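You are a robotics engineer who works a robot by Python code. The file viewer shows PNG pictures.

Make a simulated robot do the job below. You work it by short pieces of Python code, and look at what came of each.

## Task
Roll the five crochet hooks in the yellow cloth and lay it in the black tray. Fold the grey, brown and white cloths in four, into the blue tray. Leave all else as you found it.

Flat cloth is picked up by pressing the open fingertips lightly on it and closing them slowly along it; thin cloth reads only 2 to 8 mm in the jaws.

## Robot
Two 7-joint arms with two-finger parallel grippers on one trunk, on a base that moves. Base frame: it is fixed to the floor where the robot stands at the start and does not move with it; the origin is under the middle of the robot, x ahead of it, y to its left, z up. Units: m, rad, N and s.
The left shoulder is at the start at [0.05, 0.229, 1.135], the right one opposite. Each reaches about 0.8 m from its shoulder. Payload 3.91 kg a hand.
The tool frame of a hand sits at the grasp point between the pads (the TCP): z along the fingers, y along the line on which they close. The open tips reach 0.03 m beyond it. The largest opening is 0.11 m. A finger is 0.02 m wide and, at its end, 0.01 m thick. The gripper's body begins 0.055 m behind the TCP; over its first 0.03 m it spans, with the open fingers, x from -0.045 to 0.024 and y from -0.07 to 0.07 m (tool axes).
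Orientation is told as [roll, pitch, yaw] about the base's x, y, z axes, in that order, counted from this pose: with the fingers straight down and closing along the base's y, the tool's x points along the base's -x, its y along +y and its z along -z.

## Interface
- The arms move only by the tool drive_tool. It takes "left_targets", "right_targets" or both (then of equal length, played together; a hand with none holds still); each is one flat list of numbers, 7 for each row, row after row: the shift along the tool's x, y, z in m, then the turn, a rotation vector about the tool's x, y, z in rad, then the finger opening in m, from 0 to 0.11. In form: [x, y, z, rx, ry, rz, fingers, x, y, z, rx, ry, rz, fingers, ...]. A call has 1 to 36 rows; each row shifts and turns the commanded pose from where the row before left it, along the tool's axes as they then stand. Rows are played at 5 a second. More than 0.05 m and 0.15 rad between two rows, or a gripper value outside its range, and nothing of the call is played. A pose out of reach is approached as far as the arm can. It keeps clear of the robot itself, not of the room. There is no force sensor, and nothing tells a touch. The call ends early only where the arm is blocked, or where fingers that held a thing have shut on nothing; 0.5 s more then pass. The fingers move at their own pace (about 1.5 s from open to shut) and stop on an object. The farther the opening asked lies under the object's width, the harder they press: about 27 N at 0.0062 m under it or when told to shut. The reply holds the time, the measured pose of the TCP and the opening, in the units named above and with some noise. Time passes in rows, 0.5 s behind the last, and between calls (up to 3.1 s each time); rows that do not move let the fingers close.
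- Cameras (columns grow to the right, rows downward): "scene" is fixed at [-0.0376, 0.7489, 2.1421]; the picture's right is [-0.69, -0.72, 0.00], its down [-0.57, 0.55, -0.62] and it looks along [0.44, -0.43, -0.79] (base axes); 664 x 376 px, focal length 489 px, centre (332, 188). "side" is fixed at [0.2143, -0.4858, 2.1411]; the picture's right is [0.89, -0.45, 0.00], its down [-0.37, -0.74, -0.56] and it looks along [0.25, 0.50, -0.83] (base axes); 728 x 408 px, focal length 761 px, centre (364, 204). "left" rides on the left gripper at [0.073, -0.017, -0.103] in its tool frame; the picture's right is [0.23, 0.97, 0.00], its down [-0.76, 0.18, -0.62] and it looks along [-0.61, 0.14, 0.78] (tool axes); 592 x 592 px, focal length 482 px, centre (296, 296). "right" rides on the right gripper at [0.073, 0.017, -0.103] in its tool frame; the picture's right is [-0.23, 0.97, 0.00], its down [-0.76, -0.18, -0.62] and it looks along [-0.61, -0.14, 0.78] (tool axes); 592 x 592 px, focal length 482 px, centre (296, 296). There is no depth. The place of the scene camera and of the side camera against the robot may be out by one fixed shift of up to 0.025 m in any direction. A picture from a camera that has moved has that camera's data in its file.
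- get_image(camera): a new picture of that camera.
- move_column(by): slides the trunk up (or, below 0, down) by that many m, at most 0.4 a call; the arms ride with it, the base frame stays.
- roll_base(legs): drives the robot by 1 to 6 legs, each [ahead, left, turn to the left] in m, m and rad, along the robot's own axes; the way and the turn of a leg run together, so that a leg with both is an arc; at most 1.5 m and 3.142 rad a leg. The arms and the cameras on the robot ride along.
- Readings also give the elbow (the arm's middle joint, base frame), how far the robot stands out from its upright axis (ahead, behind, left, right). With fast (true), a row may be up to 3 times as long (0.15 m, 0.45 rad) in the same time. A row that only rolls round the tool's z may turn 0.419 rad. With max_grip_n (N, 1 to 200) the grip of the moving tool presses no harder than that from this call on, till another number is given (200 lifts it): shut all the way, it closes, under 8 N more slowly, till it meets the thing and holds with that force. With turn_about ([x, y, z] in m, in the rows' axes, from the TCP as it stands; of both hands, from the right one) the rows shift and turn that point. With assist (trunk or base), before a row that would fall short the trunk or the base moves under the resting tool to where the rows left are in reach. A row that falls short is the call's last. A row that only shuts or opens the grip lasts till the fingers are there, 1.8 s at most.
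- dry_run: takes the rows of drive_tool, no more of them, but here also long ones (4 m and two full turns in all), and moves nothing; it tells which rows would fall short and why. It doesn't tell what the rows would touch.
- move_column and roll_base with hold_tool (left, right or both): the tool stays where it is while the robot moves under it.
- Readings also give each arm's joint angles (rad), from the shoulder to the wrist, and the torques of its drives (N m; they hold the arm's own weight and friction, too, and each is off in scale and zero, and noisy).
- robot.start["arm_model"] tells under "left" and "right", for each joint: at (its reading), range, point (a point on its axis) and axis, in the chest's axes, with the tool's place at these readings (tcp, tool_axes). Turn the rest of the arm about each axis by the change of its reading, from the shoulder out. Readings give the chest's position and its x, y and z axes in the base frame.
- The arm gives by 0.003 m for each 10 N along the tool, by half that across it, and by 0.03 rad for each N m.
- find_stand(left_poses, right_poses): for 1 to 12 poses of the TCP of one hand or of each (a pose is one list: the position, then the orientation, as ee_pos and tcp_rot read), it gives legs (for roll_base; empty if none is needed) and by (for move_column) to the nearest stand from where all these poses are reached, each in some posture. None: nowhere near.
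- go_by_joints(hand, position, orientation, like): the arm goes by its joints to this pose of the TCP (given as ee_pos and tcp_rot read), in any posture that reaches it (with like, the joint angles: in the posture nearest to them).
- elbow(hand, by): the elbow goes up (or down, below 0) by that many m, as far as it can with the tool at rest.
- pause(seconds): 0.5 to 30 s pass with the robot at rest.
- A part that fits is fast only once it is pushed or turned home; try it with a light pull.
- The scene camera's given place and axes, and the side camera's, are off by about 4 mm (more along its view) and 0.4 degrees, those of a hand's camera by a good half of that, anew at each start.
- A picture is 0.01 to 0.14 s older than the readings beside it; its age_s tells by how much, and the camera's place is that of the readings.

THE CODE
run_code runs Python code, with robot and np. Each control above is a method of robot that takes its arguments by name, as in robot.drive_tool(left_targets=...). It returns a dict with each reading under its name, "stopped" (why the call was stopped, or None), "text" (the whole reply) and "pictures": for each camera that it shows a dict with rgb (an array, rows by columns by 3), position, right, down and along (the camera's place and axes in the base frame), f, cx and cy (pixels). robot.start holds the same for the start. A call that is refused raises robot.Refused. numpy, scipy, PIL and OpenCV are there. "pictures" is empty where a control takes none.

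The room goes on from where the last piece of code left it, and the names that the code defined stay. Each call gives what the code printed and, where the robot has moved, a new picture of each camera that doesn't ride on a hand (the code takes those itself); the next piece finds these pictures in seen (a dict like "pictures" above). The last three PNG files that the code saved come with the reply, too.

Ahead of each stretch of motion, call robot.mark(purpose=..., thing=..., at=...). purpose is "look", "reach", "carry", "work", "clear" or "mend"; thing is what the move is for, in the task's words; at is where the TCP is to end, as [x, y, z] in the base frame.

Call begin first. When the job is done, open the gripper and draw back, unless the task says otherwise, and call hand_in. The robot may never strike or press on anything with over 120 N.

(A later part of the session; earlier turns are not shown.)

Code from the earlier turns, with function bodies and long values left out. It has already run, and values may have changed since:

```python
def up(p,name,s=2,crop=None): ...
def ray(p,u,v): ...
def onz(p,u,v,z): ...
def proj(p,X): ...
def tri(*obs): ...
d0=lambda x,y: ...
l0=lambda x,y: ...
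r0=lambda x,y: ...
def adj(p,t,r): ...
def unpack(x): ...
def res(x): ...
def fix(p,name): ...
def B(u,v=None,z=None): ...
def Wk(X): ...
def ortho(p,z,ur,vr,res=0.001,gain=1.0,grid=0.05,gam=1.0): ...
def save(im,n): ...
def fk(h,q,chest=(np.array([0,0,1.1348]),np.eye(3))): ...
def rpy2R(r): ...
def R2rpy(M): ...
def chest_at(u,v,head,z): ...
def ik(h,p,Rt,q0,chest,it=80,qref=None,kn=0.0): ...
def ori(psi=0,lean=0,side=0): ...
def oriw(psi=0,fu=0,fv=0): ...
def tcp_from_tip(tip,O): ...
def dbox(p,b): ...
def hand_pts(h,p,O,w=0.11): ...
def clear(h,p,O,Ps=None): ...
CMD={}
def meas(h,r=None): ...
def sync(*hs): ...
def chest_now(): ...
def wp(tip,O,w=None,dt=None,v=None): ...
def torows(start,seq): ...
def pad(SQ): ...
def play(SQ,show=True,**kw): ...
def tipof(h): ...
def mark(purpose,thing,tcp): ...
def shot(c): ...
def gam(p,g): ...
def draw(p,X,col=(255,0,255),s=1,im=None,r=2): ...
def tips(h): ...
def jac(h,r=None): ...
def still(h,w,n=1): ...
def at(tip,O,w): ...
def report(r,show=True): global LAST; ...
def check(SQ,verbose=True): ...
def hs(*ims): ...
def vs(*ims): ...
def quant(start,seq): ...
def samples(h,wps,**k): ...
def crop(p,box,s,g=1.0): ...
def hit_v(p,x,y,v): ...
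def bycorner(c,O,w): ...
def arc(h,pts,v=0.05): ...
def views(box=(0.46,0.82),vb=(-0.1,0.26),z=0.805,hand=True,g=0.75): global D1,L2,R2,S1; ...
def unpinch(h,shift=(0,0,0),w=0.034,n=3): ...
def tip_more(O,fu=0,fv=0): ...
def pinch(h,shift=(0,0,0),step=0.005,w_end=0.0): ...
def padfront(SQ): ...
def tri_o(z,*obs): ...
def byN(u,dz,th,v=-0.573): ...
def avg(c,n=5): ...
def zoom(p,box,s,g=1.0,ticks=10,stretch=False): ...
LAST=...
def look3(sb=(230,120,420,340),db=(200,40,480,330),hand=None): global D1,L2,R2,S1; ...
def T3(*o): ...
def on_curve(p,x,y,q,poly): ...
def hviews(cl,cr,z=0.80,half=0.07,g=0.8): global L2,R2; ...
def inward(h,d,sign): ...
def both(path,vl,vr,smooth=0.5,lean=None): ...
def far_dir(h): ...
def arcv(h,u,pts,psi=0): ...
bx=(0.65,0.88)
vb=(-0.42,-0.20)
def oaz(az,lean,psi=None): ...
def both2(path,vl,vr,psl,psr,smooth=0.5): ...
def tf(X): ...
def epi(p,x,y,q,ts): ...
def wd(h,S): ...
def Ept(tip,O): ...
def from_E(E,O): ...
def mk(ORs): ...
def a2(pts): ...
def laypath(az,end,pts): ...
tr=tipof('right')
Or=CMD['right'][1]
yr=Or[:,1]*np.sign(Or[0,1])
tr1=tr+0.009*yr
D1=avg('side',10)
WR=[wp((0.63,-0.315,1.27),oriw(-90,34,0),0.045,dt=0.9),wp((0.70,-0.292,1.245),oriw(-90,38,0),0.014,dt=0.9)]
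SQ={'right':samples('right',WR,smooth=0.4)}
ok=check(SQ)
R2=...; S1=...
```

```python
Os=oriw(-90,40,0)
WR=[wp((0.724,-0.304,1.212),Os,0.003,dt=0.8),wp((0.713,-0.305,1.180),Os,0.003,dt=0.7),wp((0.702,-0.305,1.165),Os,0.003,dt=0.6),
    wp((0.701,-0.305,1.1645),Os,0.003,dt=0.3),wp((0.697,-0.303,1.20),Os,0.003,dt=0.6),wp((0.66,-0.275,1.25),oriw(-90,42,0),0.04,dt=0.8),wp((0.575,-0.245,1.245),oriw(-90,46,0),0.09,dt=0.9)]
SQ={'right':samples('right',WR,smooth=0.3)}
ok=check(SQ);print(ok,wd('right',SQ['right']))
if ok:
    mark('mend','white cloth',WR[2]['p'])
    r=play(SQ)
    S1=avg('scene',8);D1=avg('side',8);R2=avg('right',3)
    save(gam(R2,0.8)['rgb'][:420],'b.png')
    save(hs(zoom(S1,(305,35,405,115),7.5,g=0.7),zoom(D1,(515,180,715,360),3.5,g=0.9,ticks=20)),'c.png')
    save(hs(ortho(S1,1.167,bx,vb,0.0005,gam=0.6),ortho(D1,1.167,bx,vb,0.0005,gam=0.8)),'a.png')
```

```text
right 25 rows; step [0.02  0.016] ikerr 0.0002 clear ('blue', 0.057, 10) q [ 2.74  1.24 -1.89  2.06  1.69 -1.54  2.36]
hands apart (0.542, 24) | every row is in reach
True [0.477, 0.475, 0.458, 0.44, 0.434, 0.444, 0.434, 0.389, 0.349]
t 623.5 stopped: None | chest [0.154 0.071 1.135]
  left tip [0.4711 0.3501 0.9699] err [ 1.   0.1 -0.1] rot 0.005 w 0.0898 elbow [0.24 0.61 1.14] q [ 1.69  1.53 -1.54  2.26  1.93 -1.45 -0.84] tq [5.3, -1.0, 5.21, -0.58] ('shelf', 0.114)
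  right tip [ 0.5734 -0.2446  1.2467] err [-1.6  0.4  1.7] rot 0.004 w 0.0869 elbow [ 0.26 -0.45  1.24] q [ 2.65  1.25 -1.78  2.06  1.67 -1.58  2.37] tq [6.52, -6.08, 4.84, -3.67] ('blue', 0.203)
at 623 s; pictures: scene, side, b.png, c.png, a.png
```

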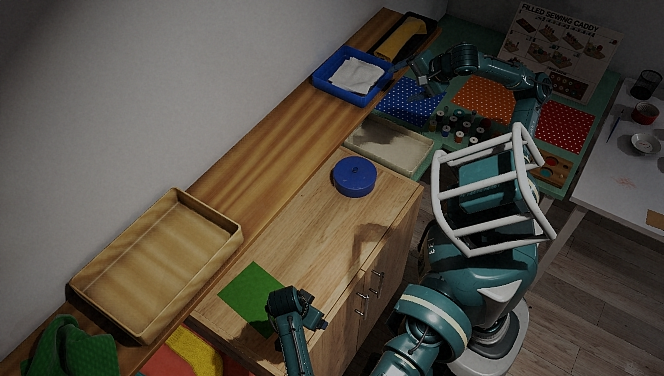

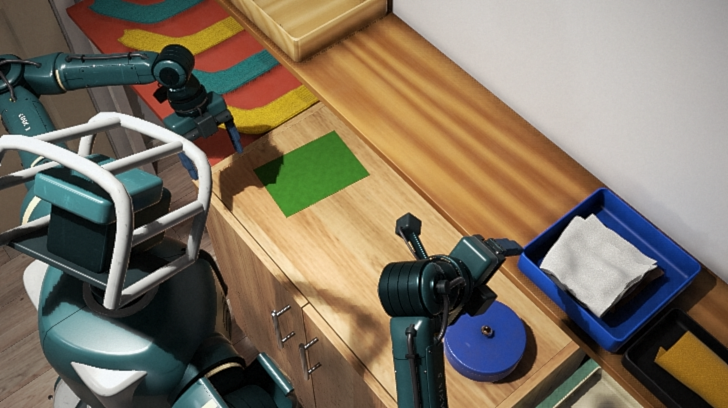

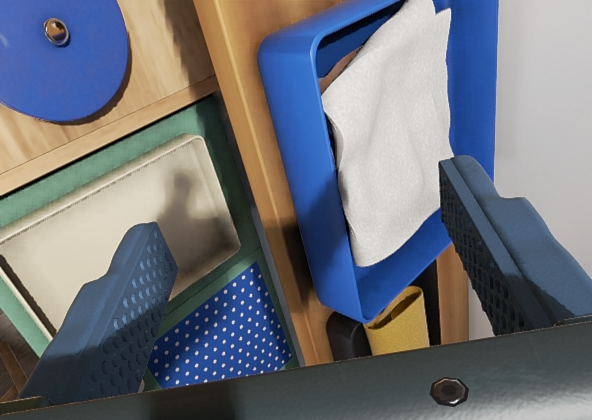

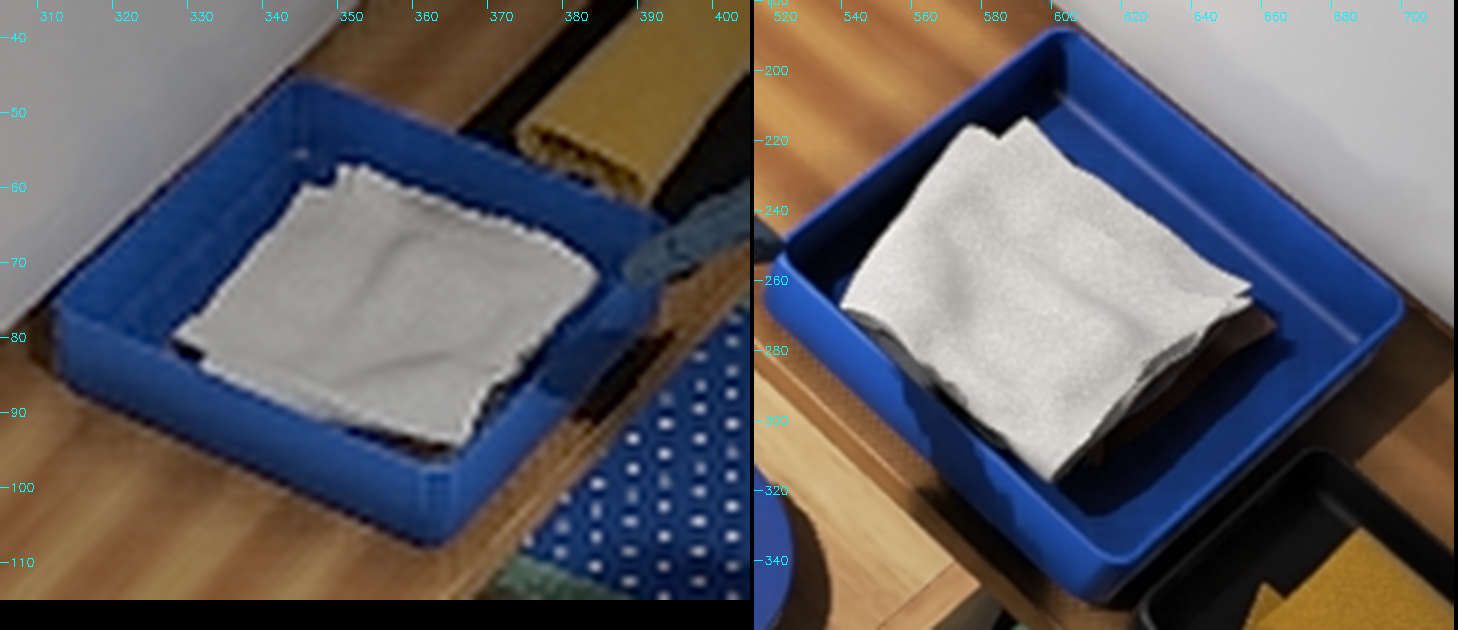

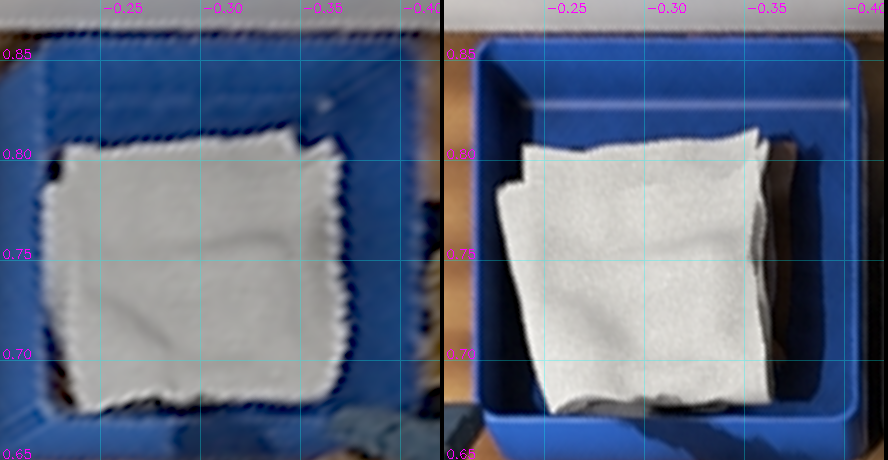

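```python
S1=avg('scene',6);D1=avg('side',6)
P0=robot.start['pictures']
def br(im,g=0.75): return (255*(np.asarray(im)/255.)**g).astype(np.uint8)
save(np.vstack([hs(br(P0['scene']['rgb']),br(S1['rgb'])),np.zeros((4,664*2+8,3),np.uint8)]),'a.png')
save(hs(np.asarray(P0['side']['rgb']),D1['rgb']),'b.png')
save(hs(zoom(S1,(360,0,440,75),8,g=0.55),zoom(D1,(615,295,728,408),5.3,g=0.6,ticks=20)),'c.png')
print(LAST['left_width'],LAST['right_width'])
```

```text
0.0898 0.0869
at 623 s; pictures: a.png, b.png, c.png
```

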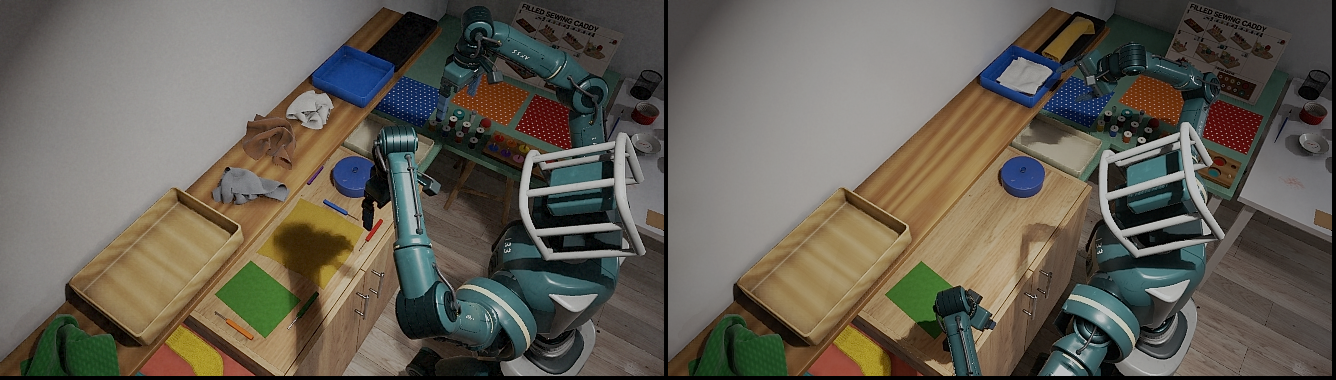

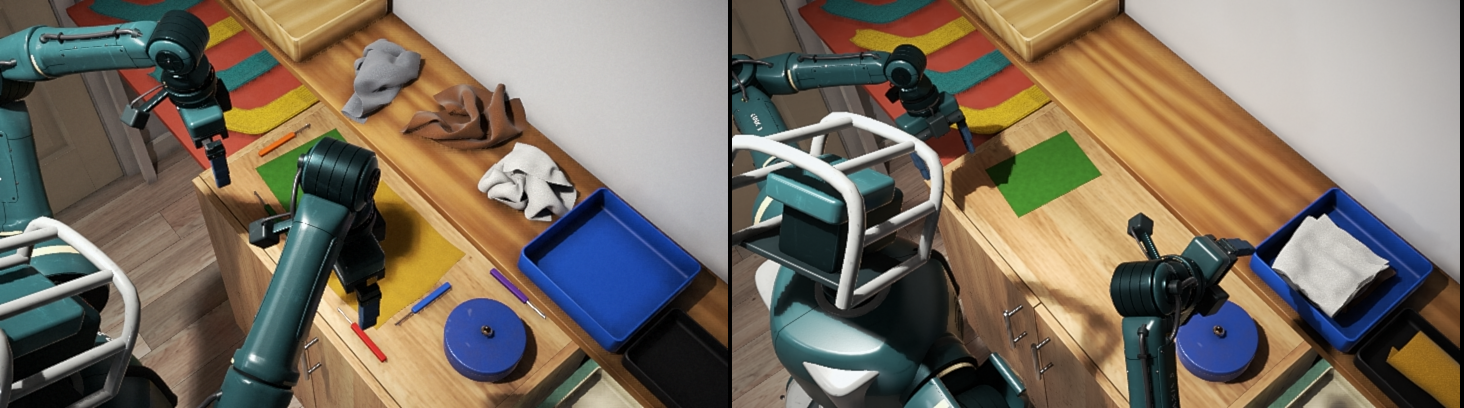

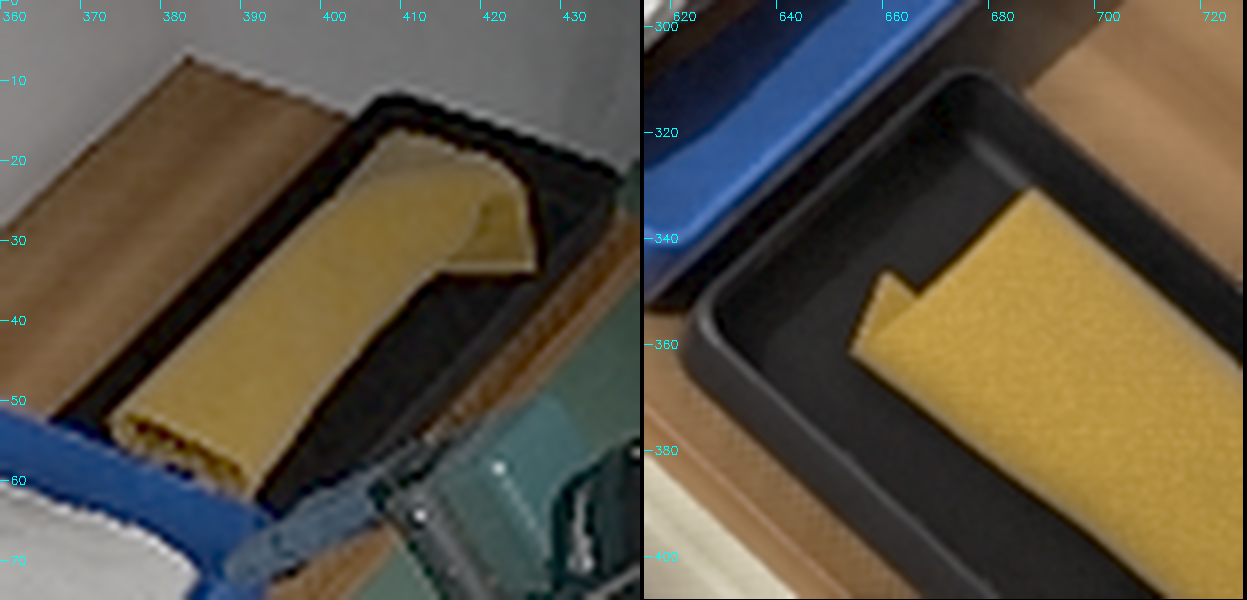

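Request:
hand_in()

```text
Handed in.
```

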